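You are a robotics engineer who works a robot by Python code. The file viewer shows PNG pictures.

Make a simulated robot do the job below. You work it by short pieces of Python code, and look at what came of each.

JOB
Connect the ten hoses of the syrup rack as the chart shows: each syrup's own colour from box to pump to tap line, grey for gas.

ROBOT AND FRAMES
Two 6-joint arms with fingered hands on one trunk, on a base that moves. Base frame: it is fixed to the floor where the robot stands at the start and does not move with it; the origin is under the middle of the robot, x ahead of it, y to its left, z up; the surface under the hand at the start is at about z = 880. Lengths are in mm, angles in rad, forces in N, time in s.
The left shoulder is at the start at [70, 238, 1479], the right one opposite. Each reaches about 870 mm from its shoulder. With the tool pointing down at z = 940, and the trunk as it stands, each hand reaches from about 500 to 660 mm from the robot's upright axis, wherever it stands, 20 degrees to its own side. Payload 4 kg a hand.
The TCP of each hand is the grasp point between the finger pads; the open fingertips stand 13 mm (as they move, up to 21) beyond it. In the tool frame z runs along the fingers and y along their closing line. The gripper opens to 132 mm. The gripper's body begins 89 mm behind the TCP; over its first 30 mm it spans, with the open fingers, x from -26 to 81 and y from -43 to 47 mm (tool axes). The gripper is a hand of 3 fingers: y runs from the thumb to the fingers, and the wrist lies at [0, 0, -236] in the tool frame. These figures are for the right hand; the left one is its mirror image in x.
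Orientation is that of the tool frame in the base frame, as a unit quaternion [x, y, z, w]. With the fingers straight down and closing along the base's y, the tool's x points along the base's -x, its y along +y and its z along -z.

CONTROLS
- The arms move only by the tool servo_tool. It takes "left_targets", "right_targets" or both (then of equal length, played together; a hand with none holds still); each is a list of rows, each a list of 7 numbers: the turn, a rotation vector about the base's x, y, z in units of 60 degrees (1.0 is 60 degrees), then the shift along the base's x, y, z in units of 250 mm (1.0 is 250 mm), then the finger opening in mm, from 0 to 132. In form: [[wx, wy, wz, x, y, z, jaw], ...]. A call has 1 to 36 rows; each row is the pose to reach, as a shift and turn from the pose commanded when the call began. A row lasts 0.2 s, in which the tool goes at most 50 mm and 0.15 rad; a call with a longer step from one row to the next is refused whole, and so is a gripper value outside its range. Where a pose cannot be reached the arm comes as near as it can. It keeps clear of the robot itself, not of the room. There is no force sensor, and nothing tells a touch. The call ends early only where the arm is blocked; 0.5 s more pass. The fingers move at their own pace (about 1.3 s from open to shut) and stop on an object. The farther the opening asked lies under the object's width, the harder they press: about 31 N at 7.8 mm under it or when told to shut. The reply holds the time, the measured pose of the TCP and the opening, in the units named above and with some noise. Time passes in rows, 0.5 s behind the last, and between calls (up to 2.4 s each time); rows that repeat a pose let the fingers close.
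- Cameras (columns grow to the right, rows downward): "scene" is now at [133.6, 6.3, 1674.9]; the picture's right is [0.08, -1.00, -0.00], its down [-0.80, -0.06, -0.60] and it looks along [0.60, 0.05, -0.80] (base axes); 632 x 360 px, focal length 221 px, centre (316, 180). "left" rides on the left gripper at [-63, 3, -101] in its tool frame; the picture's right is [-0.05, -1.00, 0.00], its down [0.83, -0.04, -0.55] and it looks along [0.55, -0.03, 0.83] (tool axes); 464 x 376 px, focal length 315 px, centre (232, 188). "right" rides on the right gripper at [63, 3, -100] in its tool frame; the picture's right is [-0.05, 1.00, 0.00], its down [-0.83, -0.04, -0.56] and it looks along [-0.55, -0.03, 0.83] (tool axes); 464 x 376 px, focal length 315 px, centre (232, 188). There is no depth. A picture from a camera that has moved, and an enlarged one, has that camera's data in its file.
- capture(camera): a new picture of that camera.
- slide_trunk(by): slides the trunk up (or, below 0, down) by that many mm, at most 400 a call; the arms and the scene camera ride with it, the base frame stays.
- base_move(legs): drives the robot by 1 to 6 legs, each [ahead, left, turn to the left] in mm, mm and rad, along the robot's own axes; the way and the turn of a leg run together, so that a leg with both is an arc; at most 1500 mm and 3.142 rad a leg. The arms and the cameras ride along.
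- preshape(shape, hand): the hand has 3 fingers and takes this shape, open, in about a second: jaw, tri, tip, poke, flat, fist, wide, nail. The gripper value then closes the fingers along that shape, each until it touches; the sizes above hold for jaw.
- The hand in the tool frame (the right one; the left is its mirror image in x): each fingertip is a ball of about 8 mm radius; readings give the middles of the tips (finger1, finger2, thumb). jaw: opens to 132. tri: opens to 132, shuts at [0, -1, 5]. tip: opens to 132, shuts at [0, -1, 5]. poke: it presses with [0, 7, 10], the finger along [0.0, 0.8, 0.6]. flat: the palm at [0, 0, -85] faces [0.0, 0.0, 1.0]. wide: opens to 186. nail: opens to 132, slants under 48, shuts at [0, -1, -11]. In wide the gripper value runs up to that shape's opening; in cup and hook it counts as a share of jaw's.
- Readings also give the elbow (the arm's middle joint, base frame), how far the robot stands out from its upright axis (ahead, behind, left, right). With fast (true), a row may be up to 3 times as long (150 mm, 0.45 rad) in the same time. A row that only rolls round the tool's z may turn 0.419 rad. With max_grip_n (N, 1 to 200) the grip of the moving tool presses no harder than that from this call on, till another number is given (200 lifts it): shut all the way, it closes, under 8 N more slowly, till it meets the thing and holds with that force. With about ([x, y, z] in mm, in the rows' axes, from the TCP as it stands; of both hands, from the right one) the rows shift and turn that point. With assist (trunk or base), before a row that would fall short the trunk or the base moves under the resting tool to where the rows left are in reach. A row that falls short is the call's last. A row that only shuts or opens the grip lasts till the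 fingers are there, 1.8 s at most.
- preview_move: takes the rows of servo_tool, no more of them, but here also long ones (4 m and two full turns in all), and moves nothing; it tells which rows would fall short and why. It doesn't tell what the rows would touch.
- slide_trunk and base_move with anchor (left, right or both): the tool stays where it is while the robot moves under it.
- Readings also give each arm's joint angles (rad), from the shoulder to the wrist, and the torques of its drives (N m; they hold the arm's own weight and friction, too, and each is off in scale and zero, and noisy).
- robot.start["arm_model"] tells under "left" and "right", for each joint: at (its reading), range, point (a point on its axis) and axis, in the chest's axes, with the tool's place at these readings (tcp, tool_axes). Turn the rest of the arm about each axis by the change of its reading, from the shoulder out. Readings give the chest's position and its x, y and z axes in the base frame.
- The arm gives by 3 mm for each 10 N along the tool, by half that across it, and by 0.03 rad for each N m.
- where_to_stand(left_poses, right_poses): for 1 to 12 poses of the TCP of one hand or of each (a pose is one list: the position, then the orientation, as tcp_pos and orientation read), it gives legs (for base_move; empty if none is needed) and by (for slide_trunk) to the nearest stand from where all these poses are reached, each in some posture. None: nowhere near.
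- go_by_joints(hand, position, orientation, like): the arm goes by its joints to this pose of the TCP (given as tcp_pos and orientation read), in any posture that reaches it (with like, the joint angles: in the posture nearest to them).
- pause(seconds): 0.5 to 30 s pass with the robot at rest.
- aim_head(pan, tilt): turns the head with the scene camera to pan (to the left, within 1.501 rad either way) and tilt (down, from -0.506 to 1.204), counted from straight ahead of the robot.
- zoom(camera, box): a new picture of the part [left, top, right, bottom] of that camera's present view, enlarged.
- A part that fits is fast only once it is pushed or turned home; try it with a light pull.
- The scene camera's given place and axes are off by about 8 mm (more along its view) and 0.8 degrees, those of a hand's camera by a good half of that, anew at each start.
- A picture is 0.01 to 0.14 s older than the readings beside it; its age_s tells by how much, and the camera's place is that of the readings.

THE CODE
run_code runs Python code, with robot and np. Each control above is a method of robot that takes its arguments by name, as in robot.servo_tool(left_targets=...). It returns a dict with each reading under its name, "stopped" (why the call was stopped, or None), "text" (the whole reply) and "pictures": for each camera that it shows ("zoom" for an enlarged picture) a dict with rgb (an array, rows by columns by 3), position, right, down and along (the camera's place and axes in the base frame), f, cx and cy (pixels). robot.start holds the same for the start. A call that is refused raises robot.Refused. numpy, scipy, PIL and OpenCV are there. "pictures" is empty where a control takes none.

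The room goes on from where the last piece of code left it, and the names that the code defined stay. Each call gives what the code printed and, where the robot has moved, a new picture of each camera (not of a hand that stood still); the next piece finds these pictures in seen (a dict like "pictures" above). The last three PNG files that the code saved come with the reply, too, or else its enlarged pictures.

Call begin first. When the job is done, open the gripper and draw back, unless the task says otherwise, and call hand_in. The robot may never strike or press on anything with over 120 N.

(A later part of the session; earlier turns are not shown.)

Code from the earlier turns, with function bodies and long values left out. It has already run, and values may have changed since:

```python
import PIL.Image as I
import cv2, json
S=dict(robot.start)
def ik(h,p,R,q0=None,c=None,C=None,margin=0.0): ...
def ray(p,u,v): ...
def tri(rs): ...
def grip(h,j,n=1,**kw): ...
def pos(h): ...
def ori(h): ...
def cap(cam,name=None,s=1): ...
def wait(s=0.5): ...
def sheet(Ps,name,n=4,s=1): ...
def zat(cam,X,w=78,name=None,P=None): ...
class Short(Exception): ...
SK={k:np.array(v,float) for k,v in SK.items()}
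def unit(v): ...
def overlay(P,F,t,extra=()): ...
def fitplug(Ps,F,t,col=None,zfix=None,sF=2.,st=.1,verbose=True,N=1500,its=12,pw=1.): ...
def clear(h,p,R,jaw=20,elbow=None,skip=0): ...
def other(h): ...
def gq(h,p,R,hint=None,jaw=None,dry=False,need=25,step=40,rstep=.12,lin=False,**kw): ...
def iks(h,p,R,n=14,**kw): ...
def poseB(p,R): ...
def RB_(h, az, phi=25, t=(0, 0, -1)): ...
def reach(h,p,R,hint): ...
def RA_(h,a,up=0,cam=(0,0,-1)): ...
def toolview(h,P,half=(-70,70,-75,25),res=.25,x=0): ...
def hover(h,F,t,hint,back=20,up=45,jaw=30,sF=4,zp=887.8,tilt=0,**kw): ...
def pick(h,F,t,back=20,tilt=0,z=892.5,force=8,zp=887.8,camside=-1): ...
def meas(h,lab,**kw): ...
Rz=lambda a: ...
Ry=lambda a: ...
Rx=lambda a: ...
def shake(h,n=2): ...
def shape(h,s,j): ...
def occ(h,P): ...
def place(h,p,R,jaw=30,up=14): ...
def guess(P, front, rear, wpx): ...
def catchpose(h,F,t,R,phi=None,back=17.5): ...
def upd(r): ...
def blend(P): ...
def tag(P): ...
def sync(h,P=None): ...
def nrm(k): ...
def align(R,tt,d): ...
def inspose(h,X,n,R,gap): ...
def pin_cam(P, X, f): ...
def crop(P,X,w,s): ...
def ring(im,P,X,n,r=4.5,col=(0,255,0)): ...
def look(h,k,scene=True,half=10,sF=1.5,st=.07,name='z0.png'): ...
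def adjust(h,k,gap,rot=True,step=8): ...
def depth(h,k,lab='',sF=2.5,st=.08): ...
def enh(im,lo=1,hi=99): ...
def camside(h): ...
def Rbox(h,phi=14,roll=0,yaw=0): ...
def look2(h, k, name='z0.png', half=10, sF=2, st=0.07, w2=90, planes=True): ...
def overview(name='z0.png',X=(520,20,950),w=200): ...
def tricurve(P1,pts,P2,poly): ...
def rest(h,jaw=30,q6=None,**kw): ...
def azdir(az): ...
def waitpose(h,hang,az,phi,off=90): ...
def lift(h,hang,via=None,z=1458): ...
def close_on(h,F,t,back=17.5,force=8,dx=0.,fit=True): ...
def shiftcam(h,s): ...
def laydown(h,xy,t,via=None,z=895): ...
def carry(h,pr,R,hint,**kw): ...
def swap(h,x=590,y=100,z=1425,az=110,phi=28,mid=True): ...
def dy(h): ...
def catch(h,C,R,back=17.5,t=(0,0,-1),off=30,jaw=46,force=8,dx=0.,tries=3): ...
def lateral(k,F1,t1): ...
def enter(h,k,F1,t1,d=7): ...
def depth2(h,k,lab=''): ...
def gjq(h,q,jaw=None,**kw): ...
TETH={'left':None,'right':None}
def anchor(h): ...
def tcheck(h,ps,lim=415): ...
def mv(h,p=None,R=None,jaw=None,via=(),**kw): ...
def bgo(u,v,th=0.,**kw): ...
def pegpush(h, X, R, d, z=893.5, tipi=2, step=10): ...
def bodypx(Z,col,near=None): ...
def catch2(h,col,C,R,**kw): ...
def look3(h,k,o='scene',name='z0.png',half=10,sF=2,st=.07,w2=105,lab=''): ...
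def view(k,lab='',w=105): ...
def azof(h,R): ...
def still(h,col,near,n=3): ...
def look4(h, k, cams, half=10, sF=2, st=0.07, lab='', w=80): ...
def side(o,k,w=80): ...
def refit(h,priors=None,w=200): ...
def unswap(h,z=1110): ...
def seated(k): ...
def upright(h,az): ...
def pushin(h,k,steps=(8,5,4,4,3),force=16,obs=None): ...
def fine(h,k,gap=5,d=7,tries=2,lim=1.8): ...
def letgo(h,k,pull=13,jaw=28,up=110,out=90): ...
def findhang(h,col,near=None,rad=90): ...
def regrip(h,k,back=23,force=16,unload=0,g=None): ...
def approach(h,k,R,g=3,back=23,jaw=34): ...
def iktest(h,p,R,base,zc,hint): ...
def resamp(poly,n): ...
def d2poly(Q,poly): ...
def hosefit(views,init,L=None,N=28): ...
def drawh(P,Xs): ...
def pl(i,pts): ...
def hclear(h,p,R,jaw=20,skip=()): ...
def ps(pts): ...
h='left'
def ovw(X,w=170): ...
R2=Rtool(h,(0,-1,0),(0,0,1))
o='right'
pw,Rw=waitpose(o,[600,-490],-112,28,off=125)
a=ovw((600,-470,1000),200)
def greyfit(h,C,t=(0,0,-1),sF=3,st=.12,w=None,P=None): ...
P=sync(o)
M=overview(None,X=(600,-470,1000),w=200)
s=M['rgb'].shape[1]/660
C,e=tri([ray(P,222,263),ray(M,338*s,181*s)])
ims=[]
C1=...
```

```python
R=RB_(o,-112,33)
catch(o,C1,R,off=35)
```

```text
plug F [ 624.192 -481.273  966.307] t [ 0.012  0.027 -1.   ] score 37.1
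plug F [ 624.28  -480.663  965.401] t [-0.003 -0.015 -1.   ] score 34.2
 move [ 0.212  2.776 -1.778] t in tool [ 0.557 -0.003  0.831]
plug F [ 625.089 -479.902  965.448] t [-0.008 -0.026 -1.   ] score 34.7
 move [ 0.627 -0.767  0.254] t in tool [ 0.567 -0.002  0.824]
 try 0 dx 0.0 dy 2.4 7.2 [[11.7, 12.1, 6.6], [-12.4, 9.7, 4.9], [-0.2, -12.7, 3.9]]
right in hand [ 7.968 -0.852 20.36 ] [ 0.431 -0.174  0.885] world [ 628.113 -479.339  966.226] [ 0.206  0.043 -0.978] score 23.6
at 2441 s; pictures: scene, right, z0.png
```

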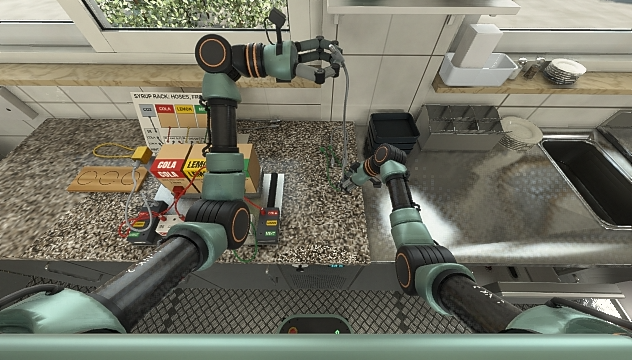

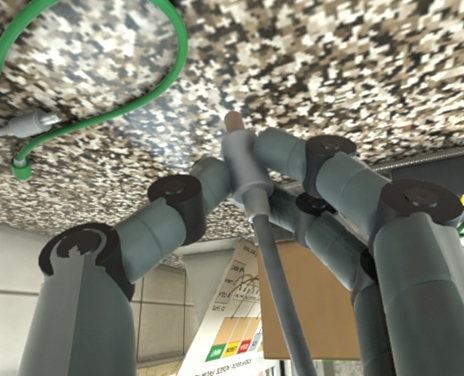

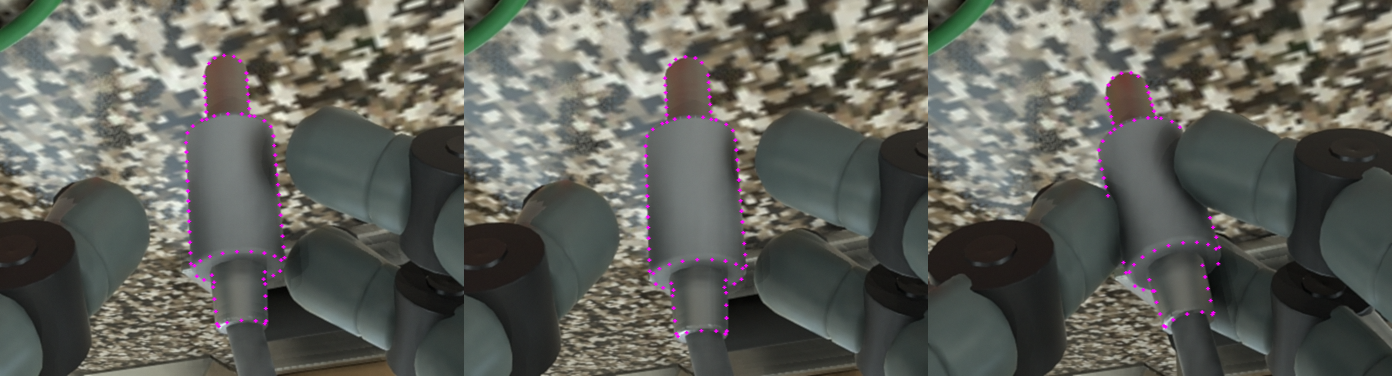

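```python
mv('left',pos('left')+[-10,30,-60],step=30,quiet=True)
bgo(30,-530)
laydown('left',(530,-345),(1,0,0))
a=ovw((600,-470,900),200); I.fromarray(a).save('z0.png'); print(dy('right'),S['clock'])
```

```text
base [  33.221 -528.636   -0.005] 
gap 6.4
3.299999999999999 2457.3
at 2457 s; pictures: scene, right, left, z0.png
```

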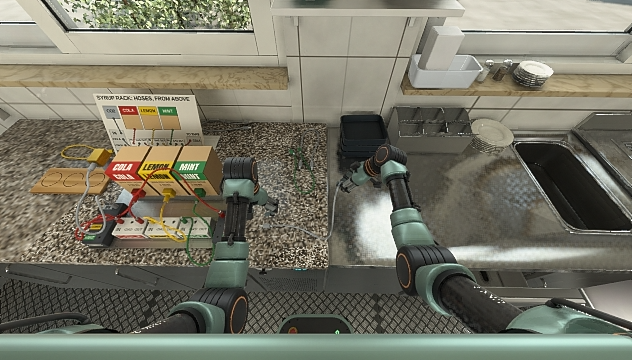

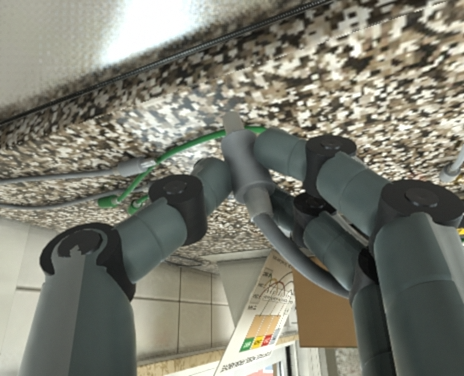

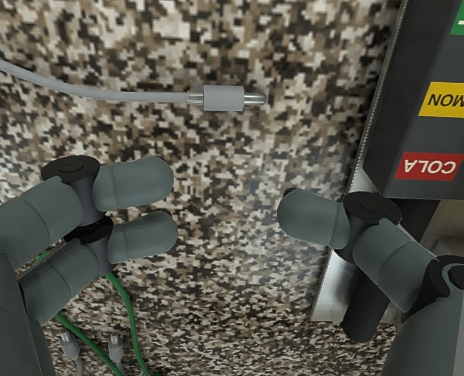

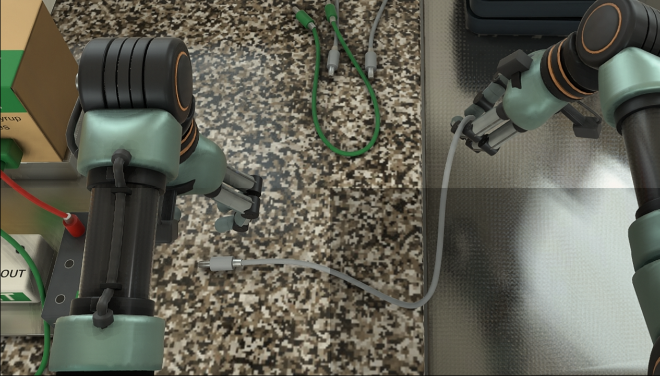

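```python
hang=swap('right',x=578,y=90)
wait(1.0)
M=overview(None,X=(600,-470,1000),w=200); I.fromarray(cv2.resize(M['rgb'],(660,376))).save('z0.png'); print(dy('right'),S['clock'])
```

```text
right [ 611.548 -441.748 1424.5  ] q [ 0.728 -0.236  0.     1.457  1.335 -1.538  0.613] gap 6.0
[[12.8, 12.0, 4.6], [-11.4, 7.5, 4.1], [0.2, -12.1, 4.0]]
4.5 2478.7
at 2482 s; pictures: scene, right, left, z0.png
```

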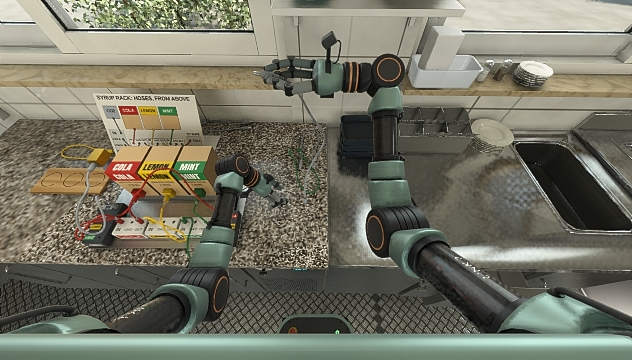

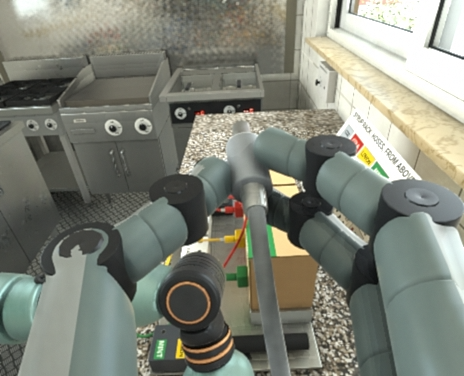

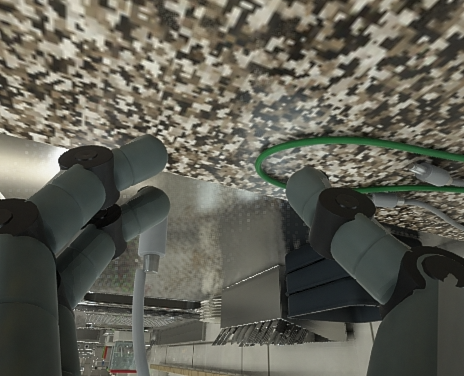

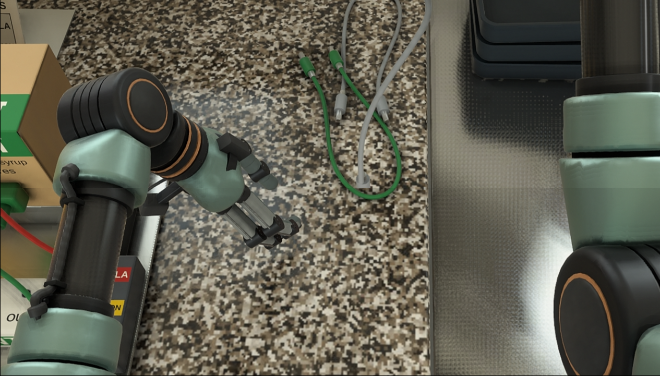

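```python
h='left'; P=sync(h); s=M['rgb'].shape[1]/660
C,e=tri([ray(P,153,237),ray(M,361*s,180*s)]); print(C,e)
R=RB_(h,106,31); cd=azdir(106)
mv(h,C+[0,0,4.5]-R.apply([0,2.5,4.5])+60*cd,R,step=30,quiet=True)
C1,t1,im=greyfit(h,C,sF=4)
if fitplug.score>24: catch(h,C1,R,off=25)
else: I.fromarray(im).save('z0.png')
print(dy('right'),S['clock'])
```

```text
[ 594.077 -501.935  985.201] [21.98, 21.98]
C [ 597.164 -502.139  988.418] t [ 0.072 -0.067 -0.995] score 10.1
6.1 2486.4
at 2488 s; pictures: scene, left, z0.png
```

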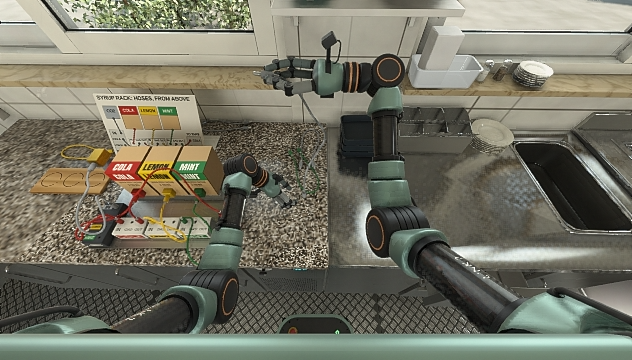

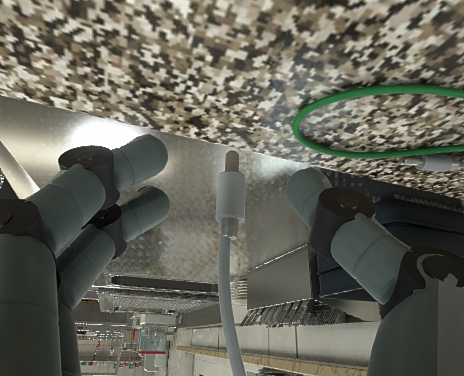

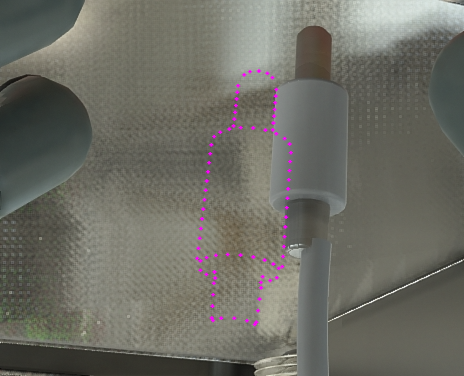

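```python
P=sync(h); C=guess(P,(231,174),(231,220),29); print(C)
C1,t1,im=greyfit(h,C,sF=4,P=P)
if fitplug.score>22: catch(h,C1,R,off=22)
else: I.fromarray(im).save('z0.png')
print(dy('right'),S['right_fingertips'],S['clock'])
```

```text
[ 597.037 -489.063  972.991]
C [ 599.521 -490.888  972.906] t [ 0.003  0.004 -1.   ] score 36.1
plug F [ 598.163 -507.463  961.07 ] t [ 0.003 -0.045 -0.999] score 32.5
Traceback (most recent call last):
  File "code306", line 3, in <module>
    if fitplug.score>22: catch(h,C1,R,off=22)
                         ~~~~~^^^^^^^^^^^^^^^
  File "code119", line 13, in catch
    mv(h,target(),R,jaw=jaw,step=15,quiet=True)
    ~~^^^^^^^^^^^^^^^^^^^^^^^^^^^^^^^^^^^^^^^^^
  File "code125", line 14, in mv
    tcheck(h,[np.array(w[0],float) for w in list(via)+[(p,)] if w[0] is not None]+[pos(h)]); return _mv0(h,p,R,jaw,via=via,**kw)
                                                                                                    ~~~~^^^^^^^^^^^^^^^^^^^^^^^^
  File "code19", line 38, in mv
    if 'every row is in reach' not in t: raise Short(t.split('\n')[0])
                                         ^^^^^^^^^^^^^^^^^^^^^^^^^^^^^
Short: left hand would fall short: row 3 (row 3: the arm would meet the robot's body; short by 11.0 mm and 0.0 rad; no clear posture reaches the last pose from here; it does with the base 0.0 mm ahead and -100.0 to the left; it does with the tool turned by [-0.244, -0.105, 0.0] rad about the base axes; with assist the robot looks for a place from which the rows are in reach)
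at 2499 s; pictures: scene, left, 3686_zoom.png, 3690_zoom.png
```

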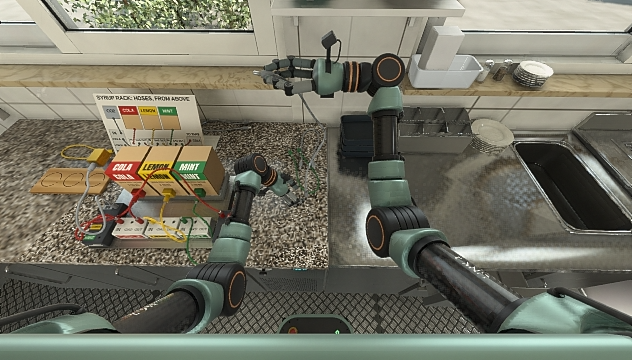

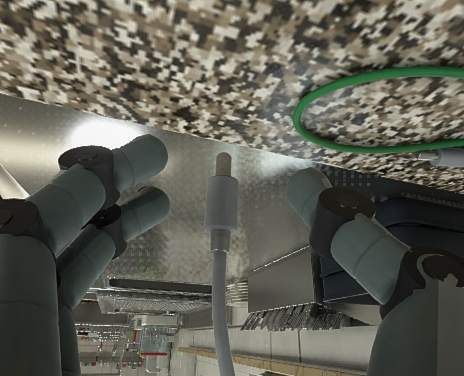

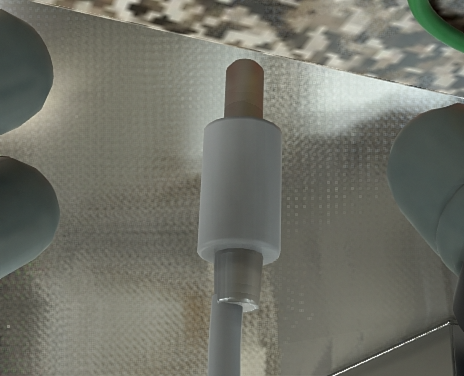

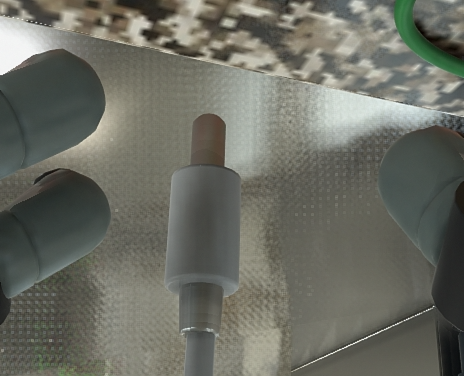

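```python
R=RB_(h,100,34)
for d in ([15,30,0],[20,20,0],[20,10,0]):
    try: mv('right',pos('right')+d,step=6,quiet=True); break
    except Short as e: print(e)
print(d,dy('right'),S['right_fingertips'])
Cg=np.array([599,-500,973.])+d
mv(h,Cg+[0,0,4.5]-R.apply([0,2.5,4.5])+28*azdir(100),R,step=15,quiet=True)
ims=[]
for i in range(3):
    C1,t1,im=greyfit(h,Cg,sF=6); ims.append(im)
sheet(ims,'z0.png',3); print(S['clock'])
```

```text
[15, 30, 0] 5.1 [[12.8, 12.0, 4.6], [-12.3, 6.9, 4.6], [0.2, -12.1, 4.0]]
C [ 614.725 -471.558  971.366] t [ 0.014  0.02  -1.   ] score 29.7
C [ 618.52  -470.51   972.335] t [ 0.034 -0.008 -0.999] score 32.3
C [ 620.923 -470.272  971.084] t [ 0.044 -0.015 -0.999] score 33.7
2505.8
at 2513 s; pictures: scene, right, left, z0.png
```

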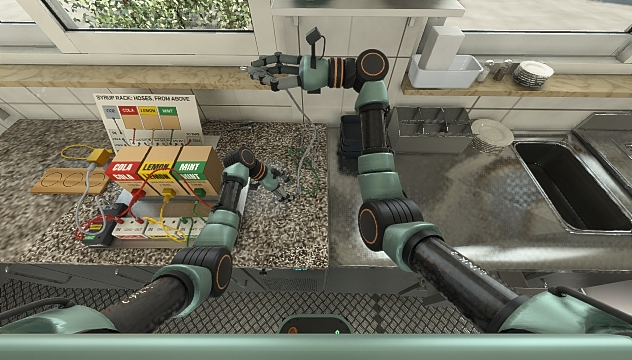

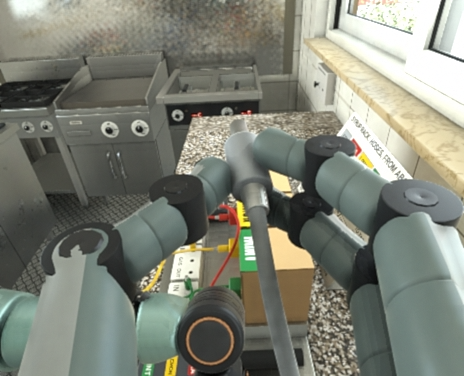

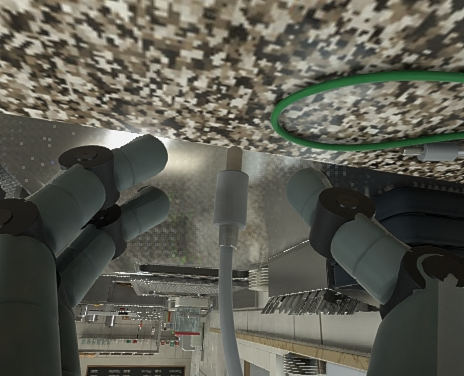

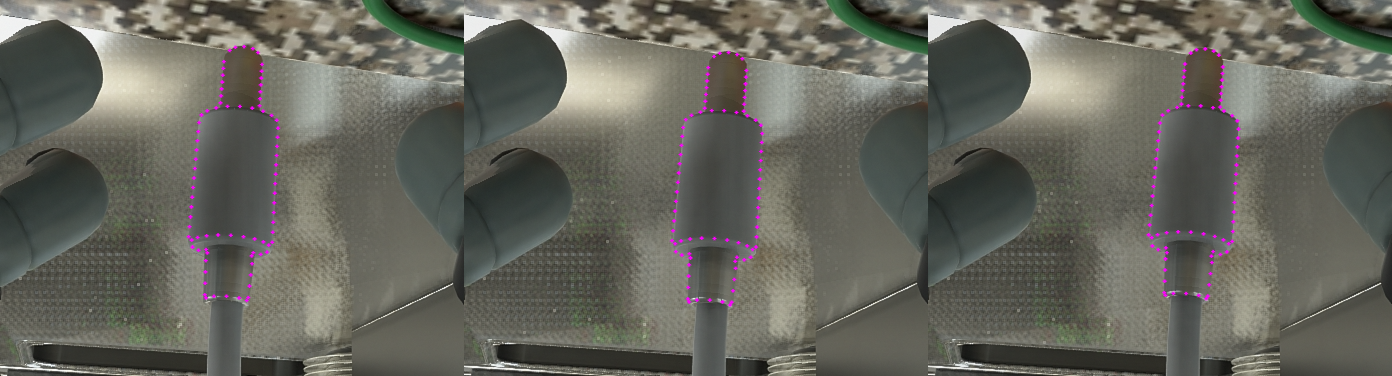

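```python
catch(h,np.array([617,-470.5,971.5]),R,off=0)
print(dy('right'),S['right_fingertips'],S['clock'])
```

```text
plug F [ 619.573 -469.99   960.699] t [ 0.041 -0.001 -0.999] score 33.8
 move [  9.459 -27.181   0.776] t in tool [-0.552 -0.04   0.833]
plug F [ 621.449 -468.714  965.09 ] t [ 0.033  0.034 -0.999] score 41.3
 move [ 2.878 -0.387  3.104] t in tool [-0.581 -0.038  0.813]
plug F [ 618.777 -469.659  960.374] t [ 0.03   0.031 -0.999] score 33.0
 move [-2.223  0.038 -4.31 ] t in tool [-0.58  -0.035  0.814]
Traceback (most recent call last):
  File "code308", line 1, in <module>
    catch(h,np.array([617,-470.5,971.5]),R,off=0)
    ~~~~~^^^^^^^^^^^^^^^^^^^^^^^^^^^^^^^^^^^^^^^^
  File "code119", line 20, in catch
    else: sheet(ims[-3:],'z0.png',3); raise Short('plug does not stay')
                                      ^^^^^^^^^^^^^^^^^^^^^^^^^^^^^^^^^
Short: plug does not stay
at 2521 s; pictures: scene, left, z0.png
```

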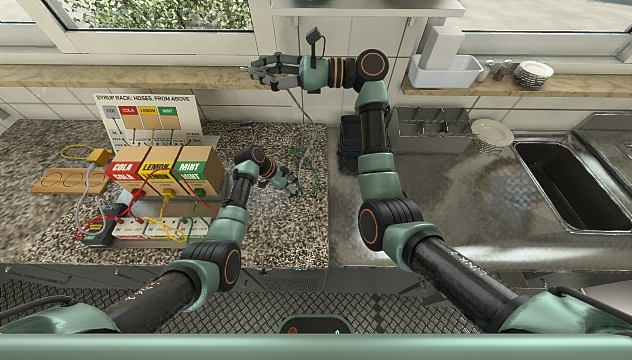

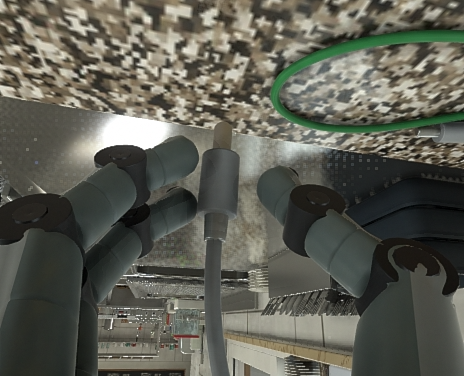

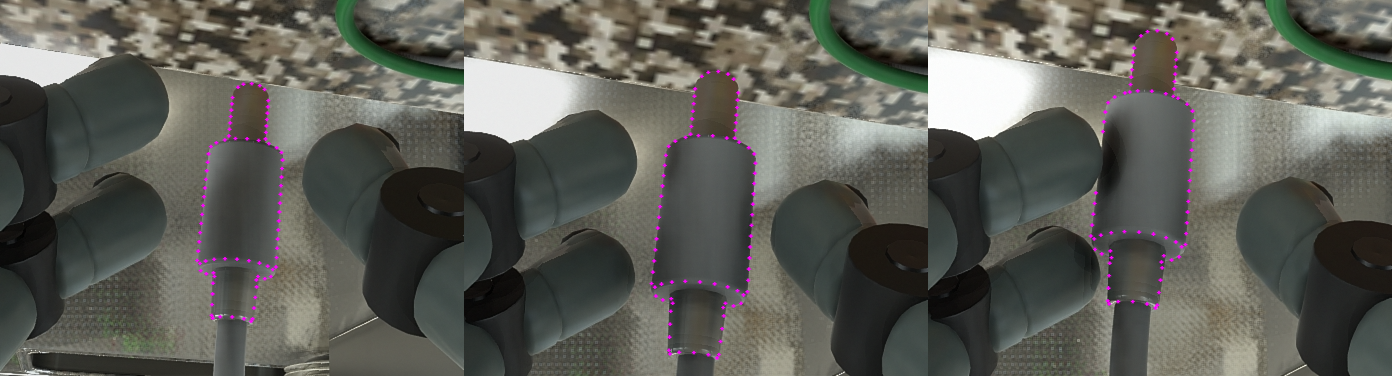

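```python
catch(h,np.array([619,-469.7,974.5]),ori(h),off=0)
print(dy('right'),S['right_fingertips'],S['clock'])
```

```text
plug F [ 619.453 -472.186  961.242] t [ 0.015  0.072 -0.997] score 40.6
 move [ 0.939 -3.19   1.5  ] t in tool [-0.611 -0.021  0.792]
plug F [ 619.346 -472.693  961.323] t [ 0.022  0.045 -0.999] score 41.4
 move [-0.649  0.507 -0.461] t in tool [-0.588 -0.024  0.808]
 try 0 dx 0.0 dy 0.3 7.2 [[-12.3, 11.6, 6.2], [12.7, 11.3, 4.3], [0.0, -13.0, 3.6]]
left in hand [-7.651  0.245 19.415] [-0.413 -0.098  0.906] world [ 622.383 -474.749  961.007] [ 0.128 -0.139 -0.982] score 27.3
4.8999999999999995 [[12.4, 12.2, 6.0], [-11.5, 7.3, 3.7], [-0.4, -12.4, 4.4]] 2525.7
at 2526 s; pictures: scene, left, z0.png
```

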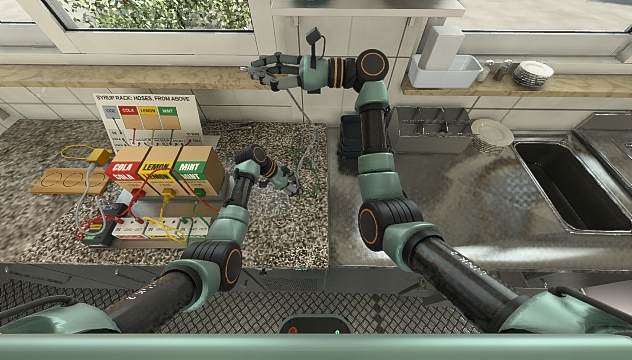

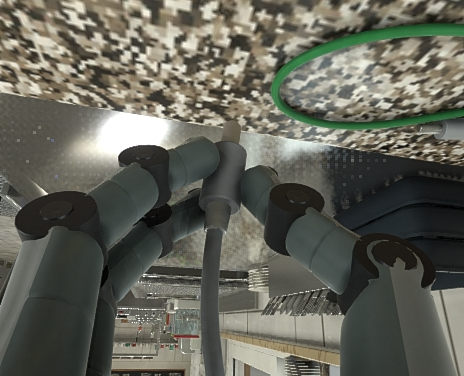

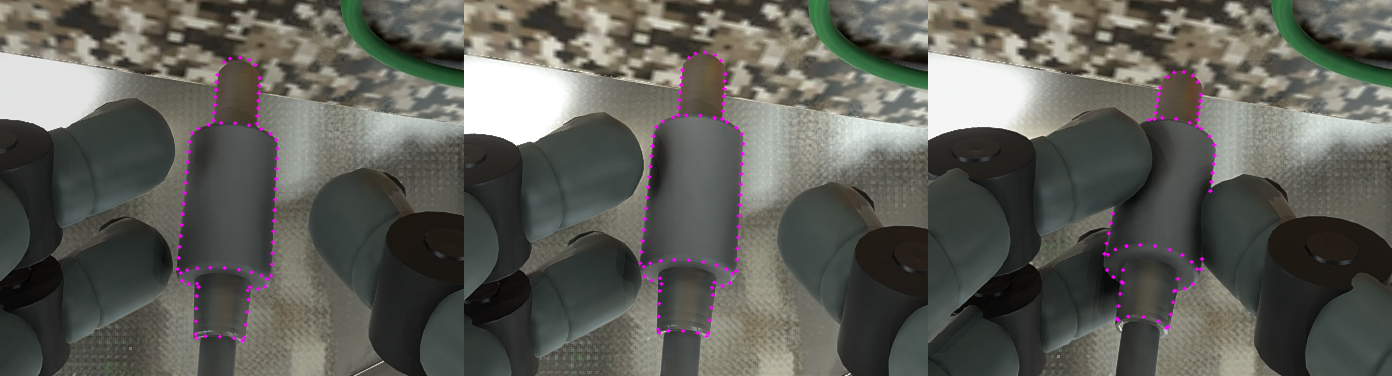

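```python
unswap('right')
print(dy('left'),dy('right'))
bgo(-90,-480)
a=ovw((480,-400,1050),260)
bgo(-90,215)
b=ovw((480,180,1050),260)
im=refit('right'); sheet([a,b],'z1.png',2); I.fromarray(im).save('z0.png')
```

```text
0.29999999999999893 4.800000000000001
base [ -92.502 -480.634    0.003] 
base [-93.87  207.03   -0.005] 
right refit [ 5.124  0.648 22.157] [ 0.226 -0.085  0.97 ] world t [ 0.252  0.21  -0.945] score 18.8 dy 4.8 6.0 2543.6
at 2544 s; pictures: scene, right, left, z1.png, z0.png
```

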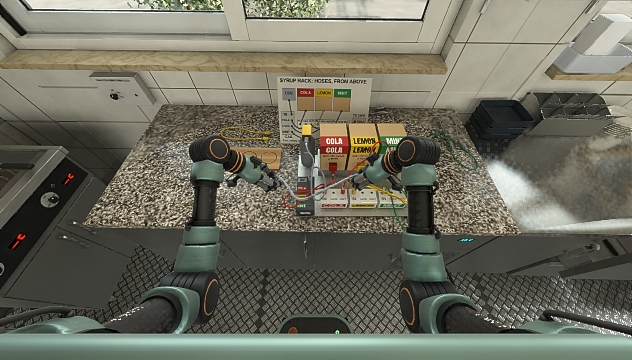

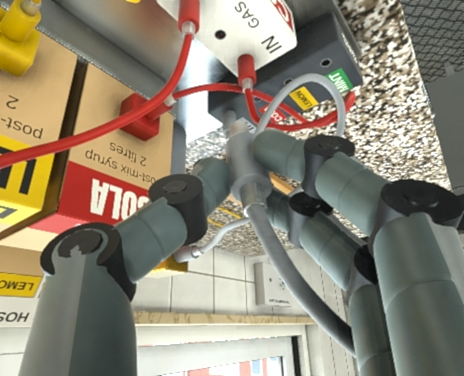

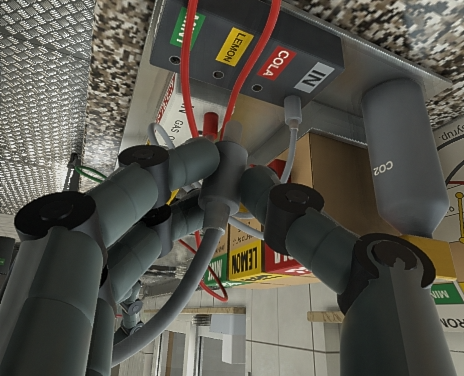

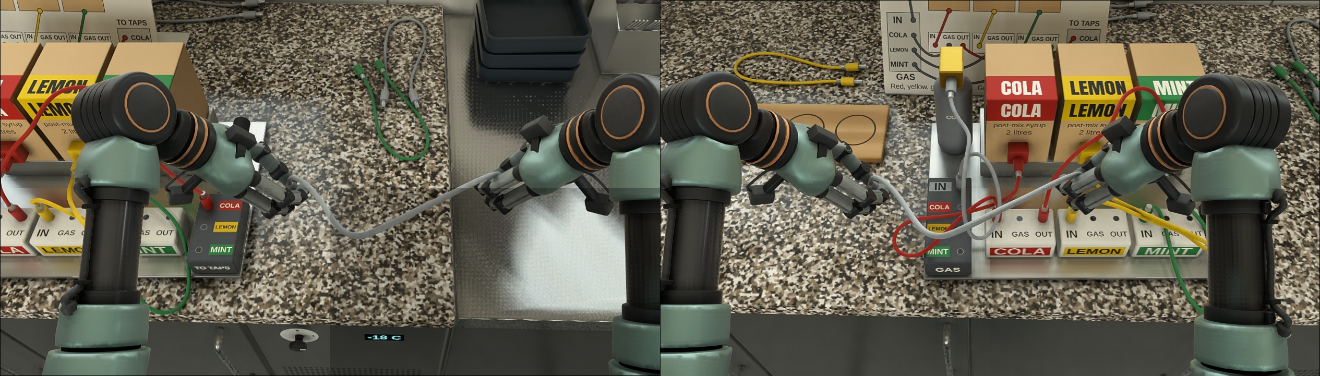

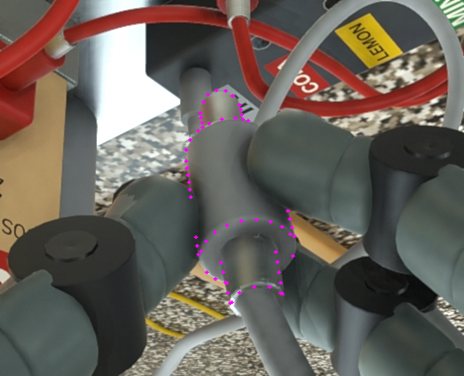

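```python
h='right'; k='Cgas'; n=nrm(k)
for az in (-90,-100,-110,-120,-130,-140):
    R=upright(h,az); p,R=inspose(h,SK[k],n,R,-16)
    print(az,clear(h,p,R,8),clear(h,p,R,24),hclear(h,p,R,8),np.round(p-236*R.apply([0,0,1])),iktest(h,p,R,(-60,300,0),1480,[.3,0,0,1.4,.5,-1.5,-2.7])[:2])
```

```text
-90 (7.8, 'pumps', 0) (8.4, 'pumps', 0) {'co2': (18, 3, [467, 167, 988]), 'rC': (0, 9, [539, 138, 969]), 'rT': (0, 13, [533, 82, 1045])} [ 525.   80. 1185.] (array([ 0.55, -0.04,  0.  ,  1.01,  0.17, -1.63, -3.  ]), np.float64(24.2))
-100 (7.1, 'p_Cin', 1) (8.0, 'p_Cin', 1) {'co2': (14, 5, [470, 167, 991]), 'rC': (4, 9, [539, 138, 969]), 'rT': (-4, 13, [533, 82, 1045])} [ 516.   76. 1185.] (array([ 0.53, -0.02,  0.  ,  1.03,  0.23, -1.6 , -2.96]), np.float64(0.0))
-110 (6.0, 'p_Cin', 1) (4.5, 'p_Cin', 1) {'co2': (7, 5, [470, 167, 991]), 'rC': (8, 9, [539, 138, 969]), 'rT': (-5, 13, [533, 82, 1045])} [ 506.   75. 1185.] (array([ 0.49, -0.02,  0.  ,  1.09,  0.23, -1.58, -2.79]), np.float64(0.0))
-120 (5.4, 'p_Cin', 1) (1.7, 'p_Cin', 1) {'co2': (0, 5, [473, 167, 994]), 'rC': (9, 1, [516, 160, 953]), 'rT': (-4, 13, [531, 79, 1048])} [ 496.   75. 1185.] (array([ 0.45, -0.02,  0.  ,  1.15,  0.23, -1.56, -2.61]), np.float64(0.0))
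-130 (3.2, 'f_Cin', 3) (0.2, 'p_Cin', 1) {'co2': (-6, 5, [476, 167, 997]), 'rC': (5, 3, [501, 170, 974]), 'rT': (-6, 11, [519, 84, 1027])} [ 486.   77. 1185.] (array([ 0.41, -0.02,  0.  ,  1.21,  0.21, -1.54, -2.44]), np.float64(0.0))
-140 (-0.8, 'f_Cin', 3) (-0.4, 'p_Cin', 1) {'co2': (-10, 5, [478, 166, 1000]), 'rC': (1, 3, [501, 170, 974]), 'rT': (-14, 11, [519, 84, 1027])} [ 476.   81. 1185.] (array([ 0.38, -0.03,  0.  ,  1.26,  0.18, -1.52, -2.26]), np.float64(0.0))
at 2544 s; pictures: none, as the robot has not moved
```

```python
bgo(-60,300)
mv('left',[490,380,1085],step=25,quiet=True)
R=upright(h,-108); p,R=inspose(h,SK[k],n,R,12)
mv(h,p+[-15,0,85],R,step=25,quiet=True)
mv(h,p,R,via=[(p+[-8,0,35],R,None)],step=14)
F1,t1=look3(h,k); print(dy('left'),dy('right'),S['clock'])
```

```text
base [-64.718 293.821   0.01 ] 
right [504.455 133.353 984.5  ] q [ 0.489 -0.03   0.     1.192  0.215 -1.684 -2.789] gap 6.0
 hole (array([0.606, 1.587, 0.   ]), np.float64(4.43), 72) 
 hole (array([ 0.25 , -0.396,  0.   ]), np.float64(4.05), 52) 
 right in hand [ 5.386  0.686 20.93 ] [ 0.181 -0.089  0.979] score 28.6 | tip-hole [ 0.21   0.96  12.815] tilt [0.018 0.039 0.001]
0.29999999999999893 4.800000000000001 2552.0
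at 2552 s; pictures: scene, right, left, z0.png
```

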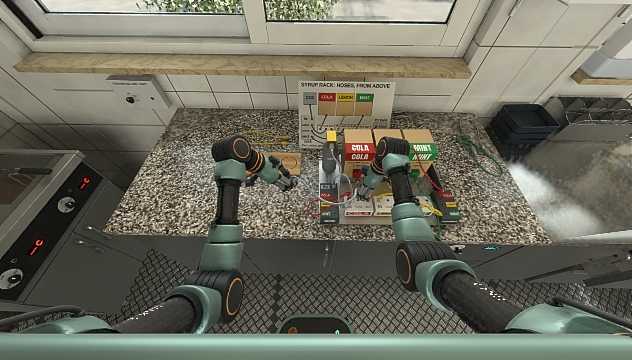

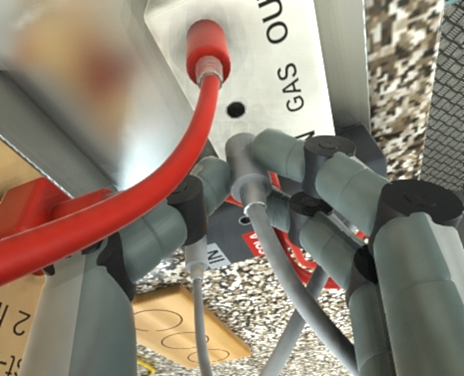

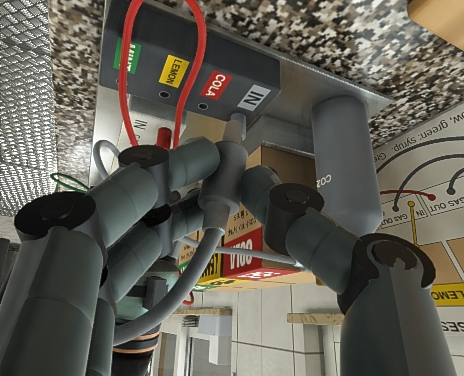

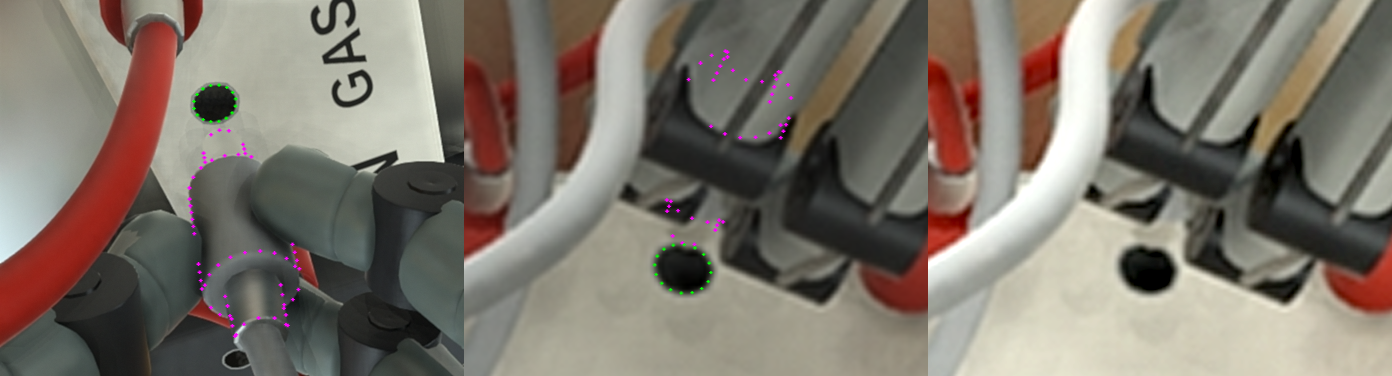

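```python
t0=np.array(S[h+'_joint torques']); fine(h,k); print(np.array(S[h+'_joint torques'])-t0)
```

```text
hole (array([0.369, 2.442, 0.   ]), np.float64(4.47), 49) 
right in hand [ 5.357  0.546 21.011] [ 0.197 -0.098  0.975] score 22.7 | tip-hole [ 0.942 -0.238  5.264] tilt [ 0.003 -0.015  0.   ]
entered front face above socket 10.7 lateral [-0.842  0.484  0.   ] tilt [ 0.021 -0.011  0.   ] in hand [ 4.819  0.438 21.132] score 21.0 6.0 [[12.6, 11.3, 5.3], [-11.8, 6.5, 4.5], [-0.3, -12.3, 4.4]] tcp [504.154 135.701 965.919]
[11.29, -0.27, 0.43, 4.08, -0.07, -0.08, -0.03]
0.3999999999999986 4.800000000000001 2557.9
[-2.4   0.28 -0.02 -1.54 -0.27 -0.08  0.01]
at 2558 s; pictures: scene, right, z0.png
```

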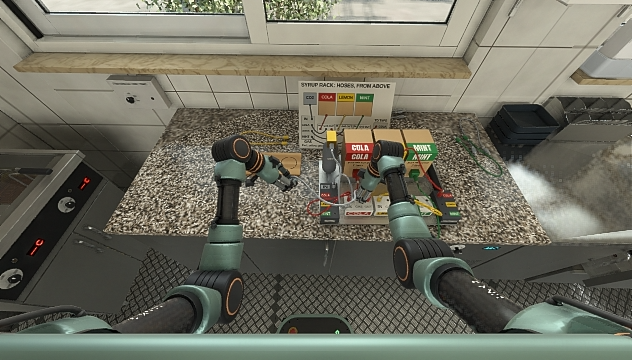

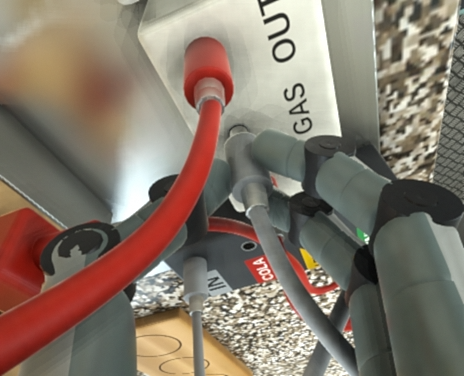

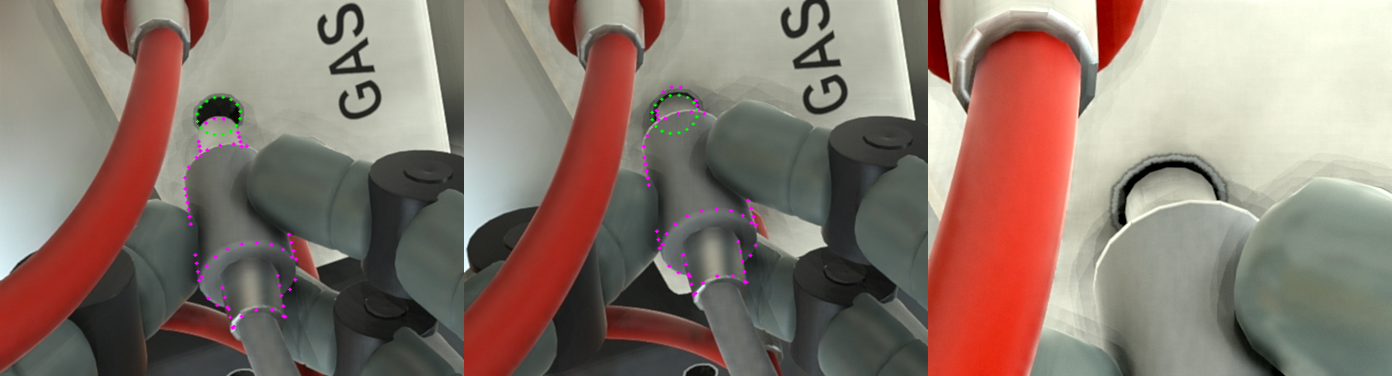

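```python
ims=pushin(h,k,steps=(5,4,4,3,3)); ims.append(depth(h,k,'pushed')); sheet(ims,'z0.png',4); print(dy('left'),S['clock'])
```

```text
cmd 5 moved 3.6 dtau [-1.  -0.2 -0.7] dy 4.8 6.3
cmd 9 moved 6.3 dtau [-2.3 -1.  -1.4] dy 6.4 6.2
cmd 13 moved 10.8 dtau [-3.2 -1.5 -1. ] dy 6.4 6.2
cmd 16 moved 11.3 dtau [-4.4 -0.8 -2.8] dy 7.5 6.2
cmd 19 moved 13.2 dtau [-6.2 -0.9 -3.9] dy 7.2 6.6
pushed front face above socket -1.7 lateral [0.541 2.078 0.   ] tilt [ 0.047 -0.008  0.001] in hand [ 2.221  1.762 21.742] score 14.4 6.6 [[12.9, 12.7, 4.4], [-12.1, 5.5, 3.1], [-0.4, -10.3, 3.1]] tcp [505.899 134.359 953.514]
0.3999999999999986 2561.8
at 2562 s; pictures: scene, right, z0.png
```

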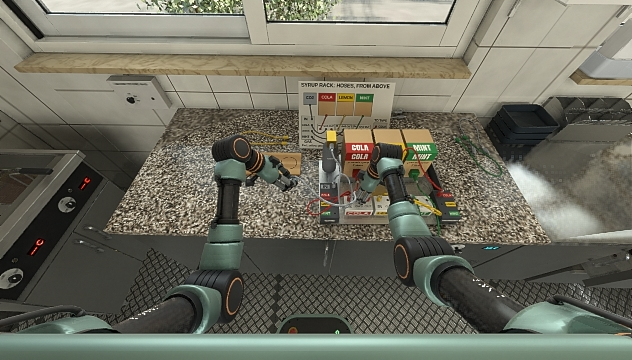

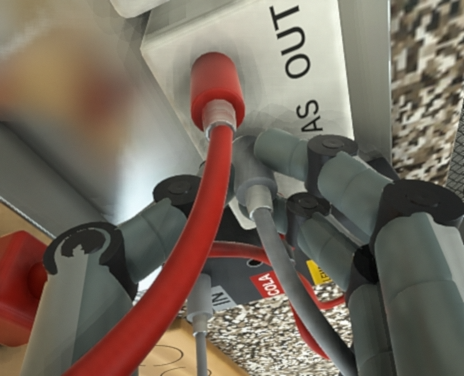

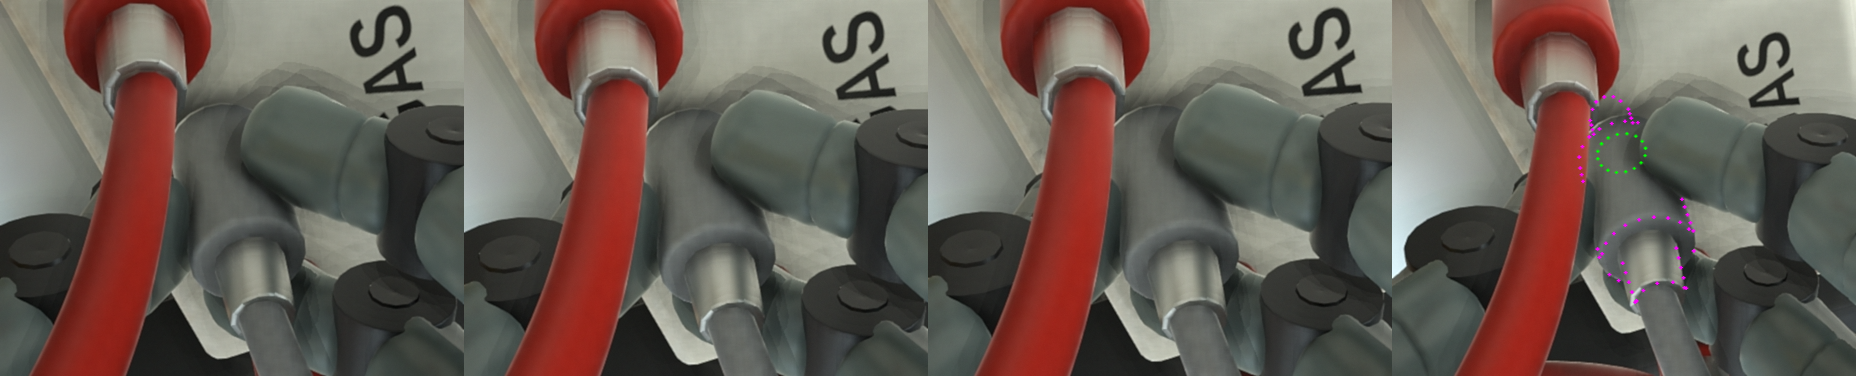

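```python
def release(h,k,unload=6,jaw=24,path=((0,0,20),(0,0,50))):
    n=nrm(k); mv(h,pos(h)+n*unload,step=6,quiet=True); grip(h,jaw,2,max_grip_n=10); TETH[h]=None; seated(k)
    if TETH[other(h)] is not None: TETH[other(h)]=SK[k]+30*n
    p0=pos(h).copy(); ims=[]
    for d in path: mv(h,p0+d,step=12,quiet=True); ims.append(cap(h)['rgb'])
    return ims
ims=release(h,k,path=((-2,-2,20),(-12,-8,50),(-45,-20,90)))
sheet(ims,'z0.png',3); print(dy('left'),S['clock'])
```

```text
0.09999999999999964 2568.1
at 2569 s; pictures: scene, right, z0.png
```

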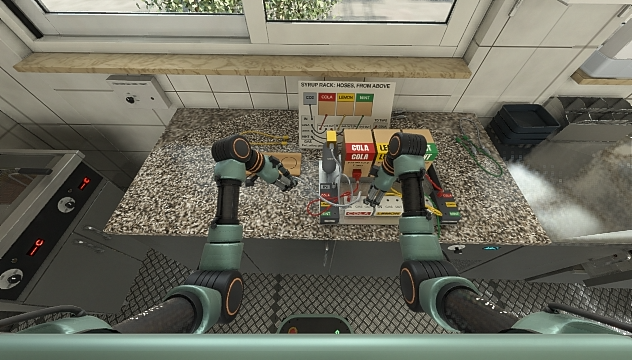

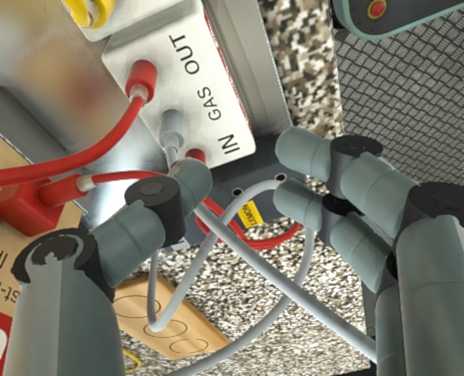

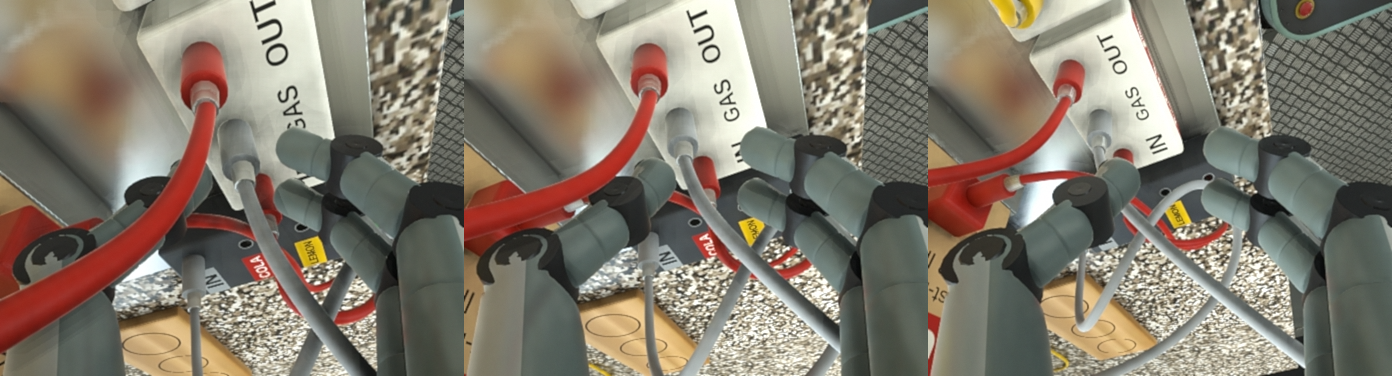

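```python
mv('right',pos('right')+[-40,-70,40],RB_('right',-118,32),step=25,quiet=True)
mv('right',[400,0,1110],RB_('right',-125,40),step=30,quiet=True)
bgo(-60,110,anchor='left')
h='left'; k='gC'; n=nrm(k)
im=refit(h); a=ovw((500,220,1020),200); I.fromarray(np.hstack([a,im])).save('z0.png')
for az in (100,110,120,130):
    R=upright(h,az); p,R=inspose(h,SK[k],n,R,-16)
    print(az,clear(h,p,R,8),clear(h,p,R,24),hclear(h,p,R,8),ik(h,p,R,q0=[.3,0,0,1.4,.5,-1.5,-2.7]))
```

```text
base [-52.872 117.176  -0.003] 
left refit [-4.814 -1.038 20.651] [-0.248 -0.222  0.943] world t [ 0.332 -0.213 -0.919] score 21.5 dy -0.4 6.9 2580.8
100 (-2.6, 'p_gIN', 9) (-5.8, 'p_gIN', 9) {'co2': (1, 9, [567, 226, 965]), 'rC': (-2, 5, [476, 213, 1002])} (array([ 0.974, -0.091,  0.   ,  0.188,  0.252, -1.333, -2.992]), np.float64(1.1075591835548342))
110 (0.3, 'p_gIN', 9) (-1.7, 'p_gIN', 9) {'co2': (6, 9, [567, 226, 965]), 'rC': (-4, 5, [480, 206, 1003])} (array([ 0.792, -0.084,  0.   ,  0.536,  0.262, -1.451, -2.802]), np.float64(2.4738043478807044e-13))
120 (4.7, 'p_gIN', 9) (3.8, 'p_gIN', 9) {'co2': (10, 9, [567, 226, 965]), 'rC': (-5, 5, [481, 203, 1003])} (array([ 0.695, -0.08 ,  0.   ,  0.709,  0.274, -1.472, -2.626]), np.float64(2.2041320482695907e-13))
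130 (6.3, 'gas', 8) (4.5, 'gas', 8) {'co2': (12, 7, [496, 213, 1059]), 'rC': (-6, 4, [476, 213, 1002])} (array([ 0.618, -0.079,  0.   ,  0.842,  0.277, -1.469, -2.452]), np.float64(1.993224223633696e-13))
at 2587 s; pictures: scene, right, z0.png
```

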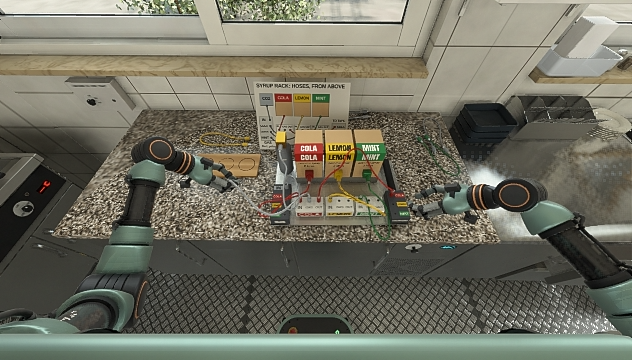

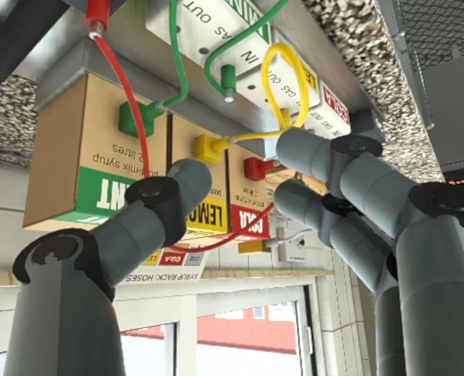

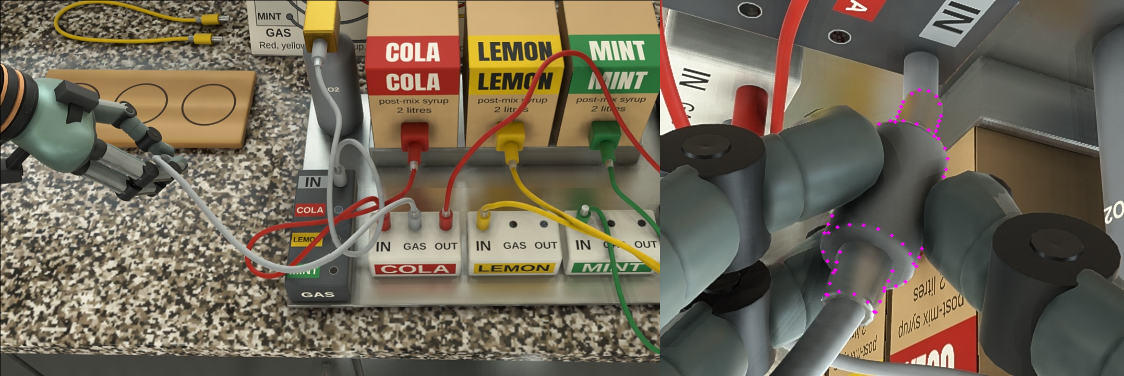

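```python
bgo(-20,70,anchor='left')
R=upright(h,118); p,R=inspose(h,SK[k],n,R,12)
mv(h,p+[-5,90,50],R,step=25,quiet=True)
mv(h,p,R,via=[(p+[-2,30,22],R,None)],step=14)
F1,t1=look3(h,k); print(dy('left'),S['clock']); I.fromarray(ovw((500,200,1020),200)).save('z1.png')
```

```text
base [-22.303  70.622  -0.001] 
left [529.298 224.713 977.3  ] q [ 0.515 -0.012  0.     1.105  0.319 -1.702 -2.644] gap 5.5
 hole (array([-0.555, -0.074,  0.   ]), np.float64(4.44), 72) 
 hole (array([ 0.837, -1.628,  0.   ]), np.float64(3.91), 64) 
 left in hand [-5.397 -0.119 18.723] [-0.181 -0.181  0.967] score 27.8 | tip-hole [-0.424 -3.557 13.531] tilt [-0.008 -0.08   0.003]
-0.8000000000000007 2597.1
at 2604 s; pictures: scene, right, left, z0.png, z1.png
```

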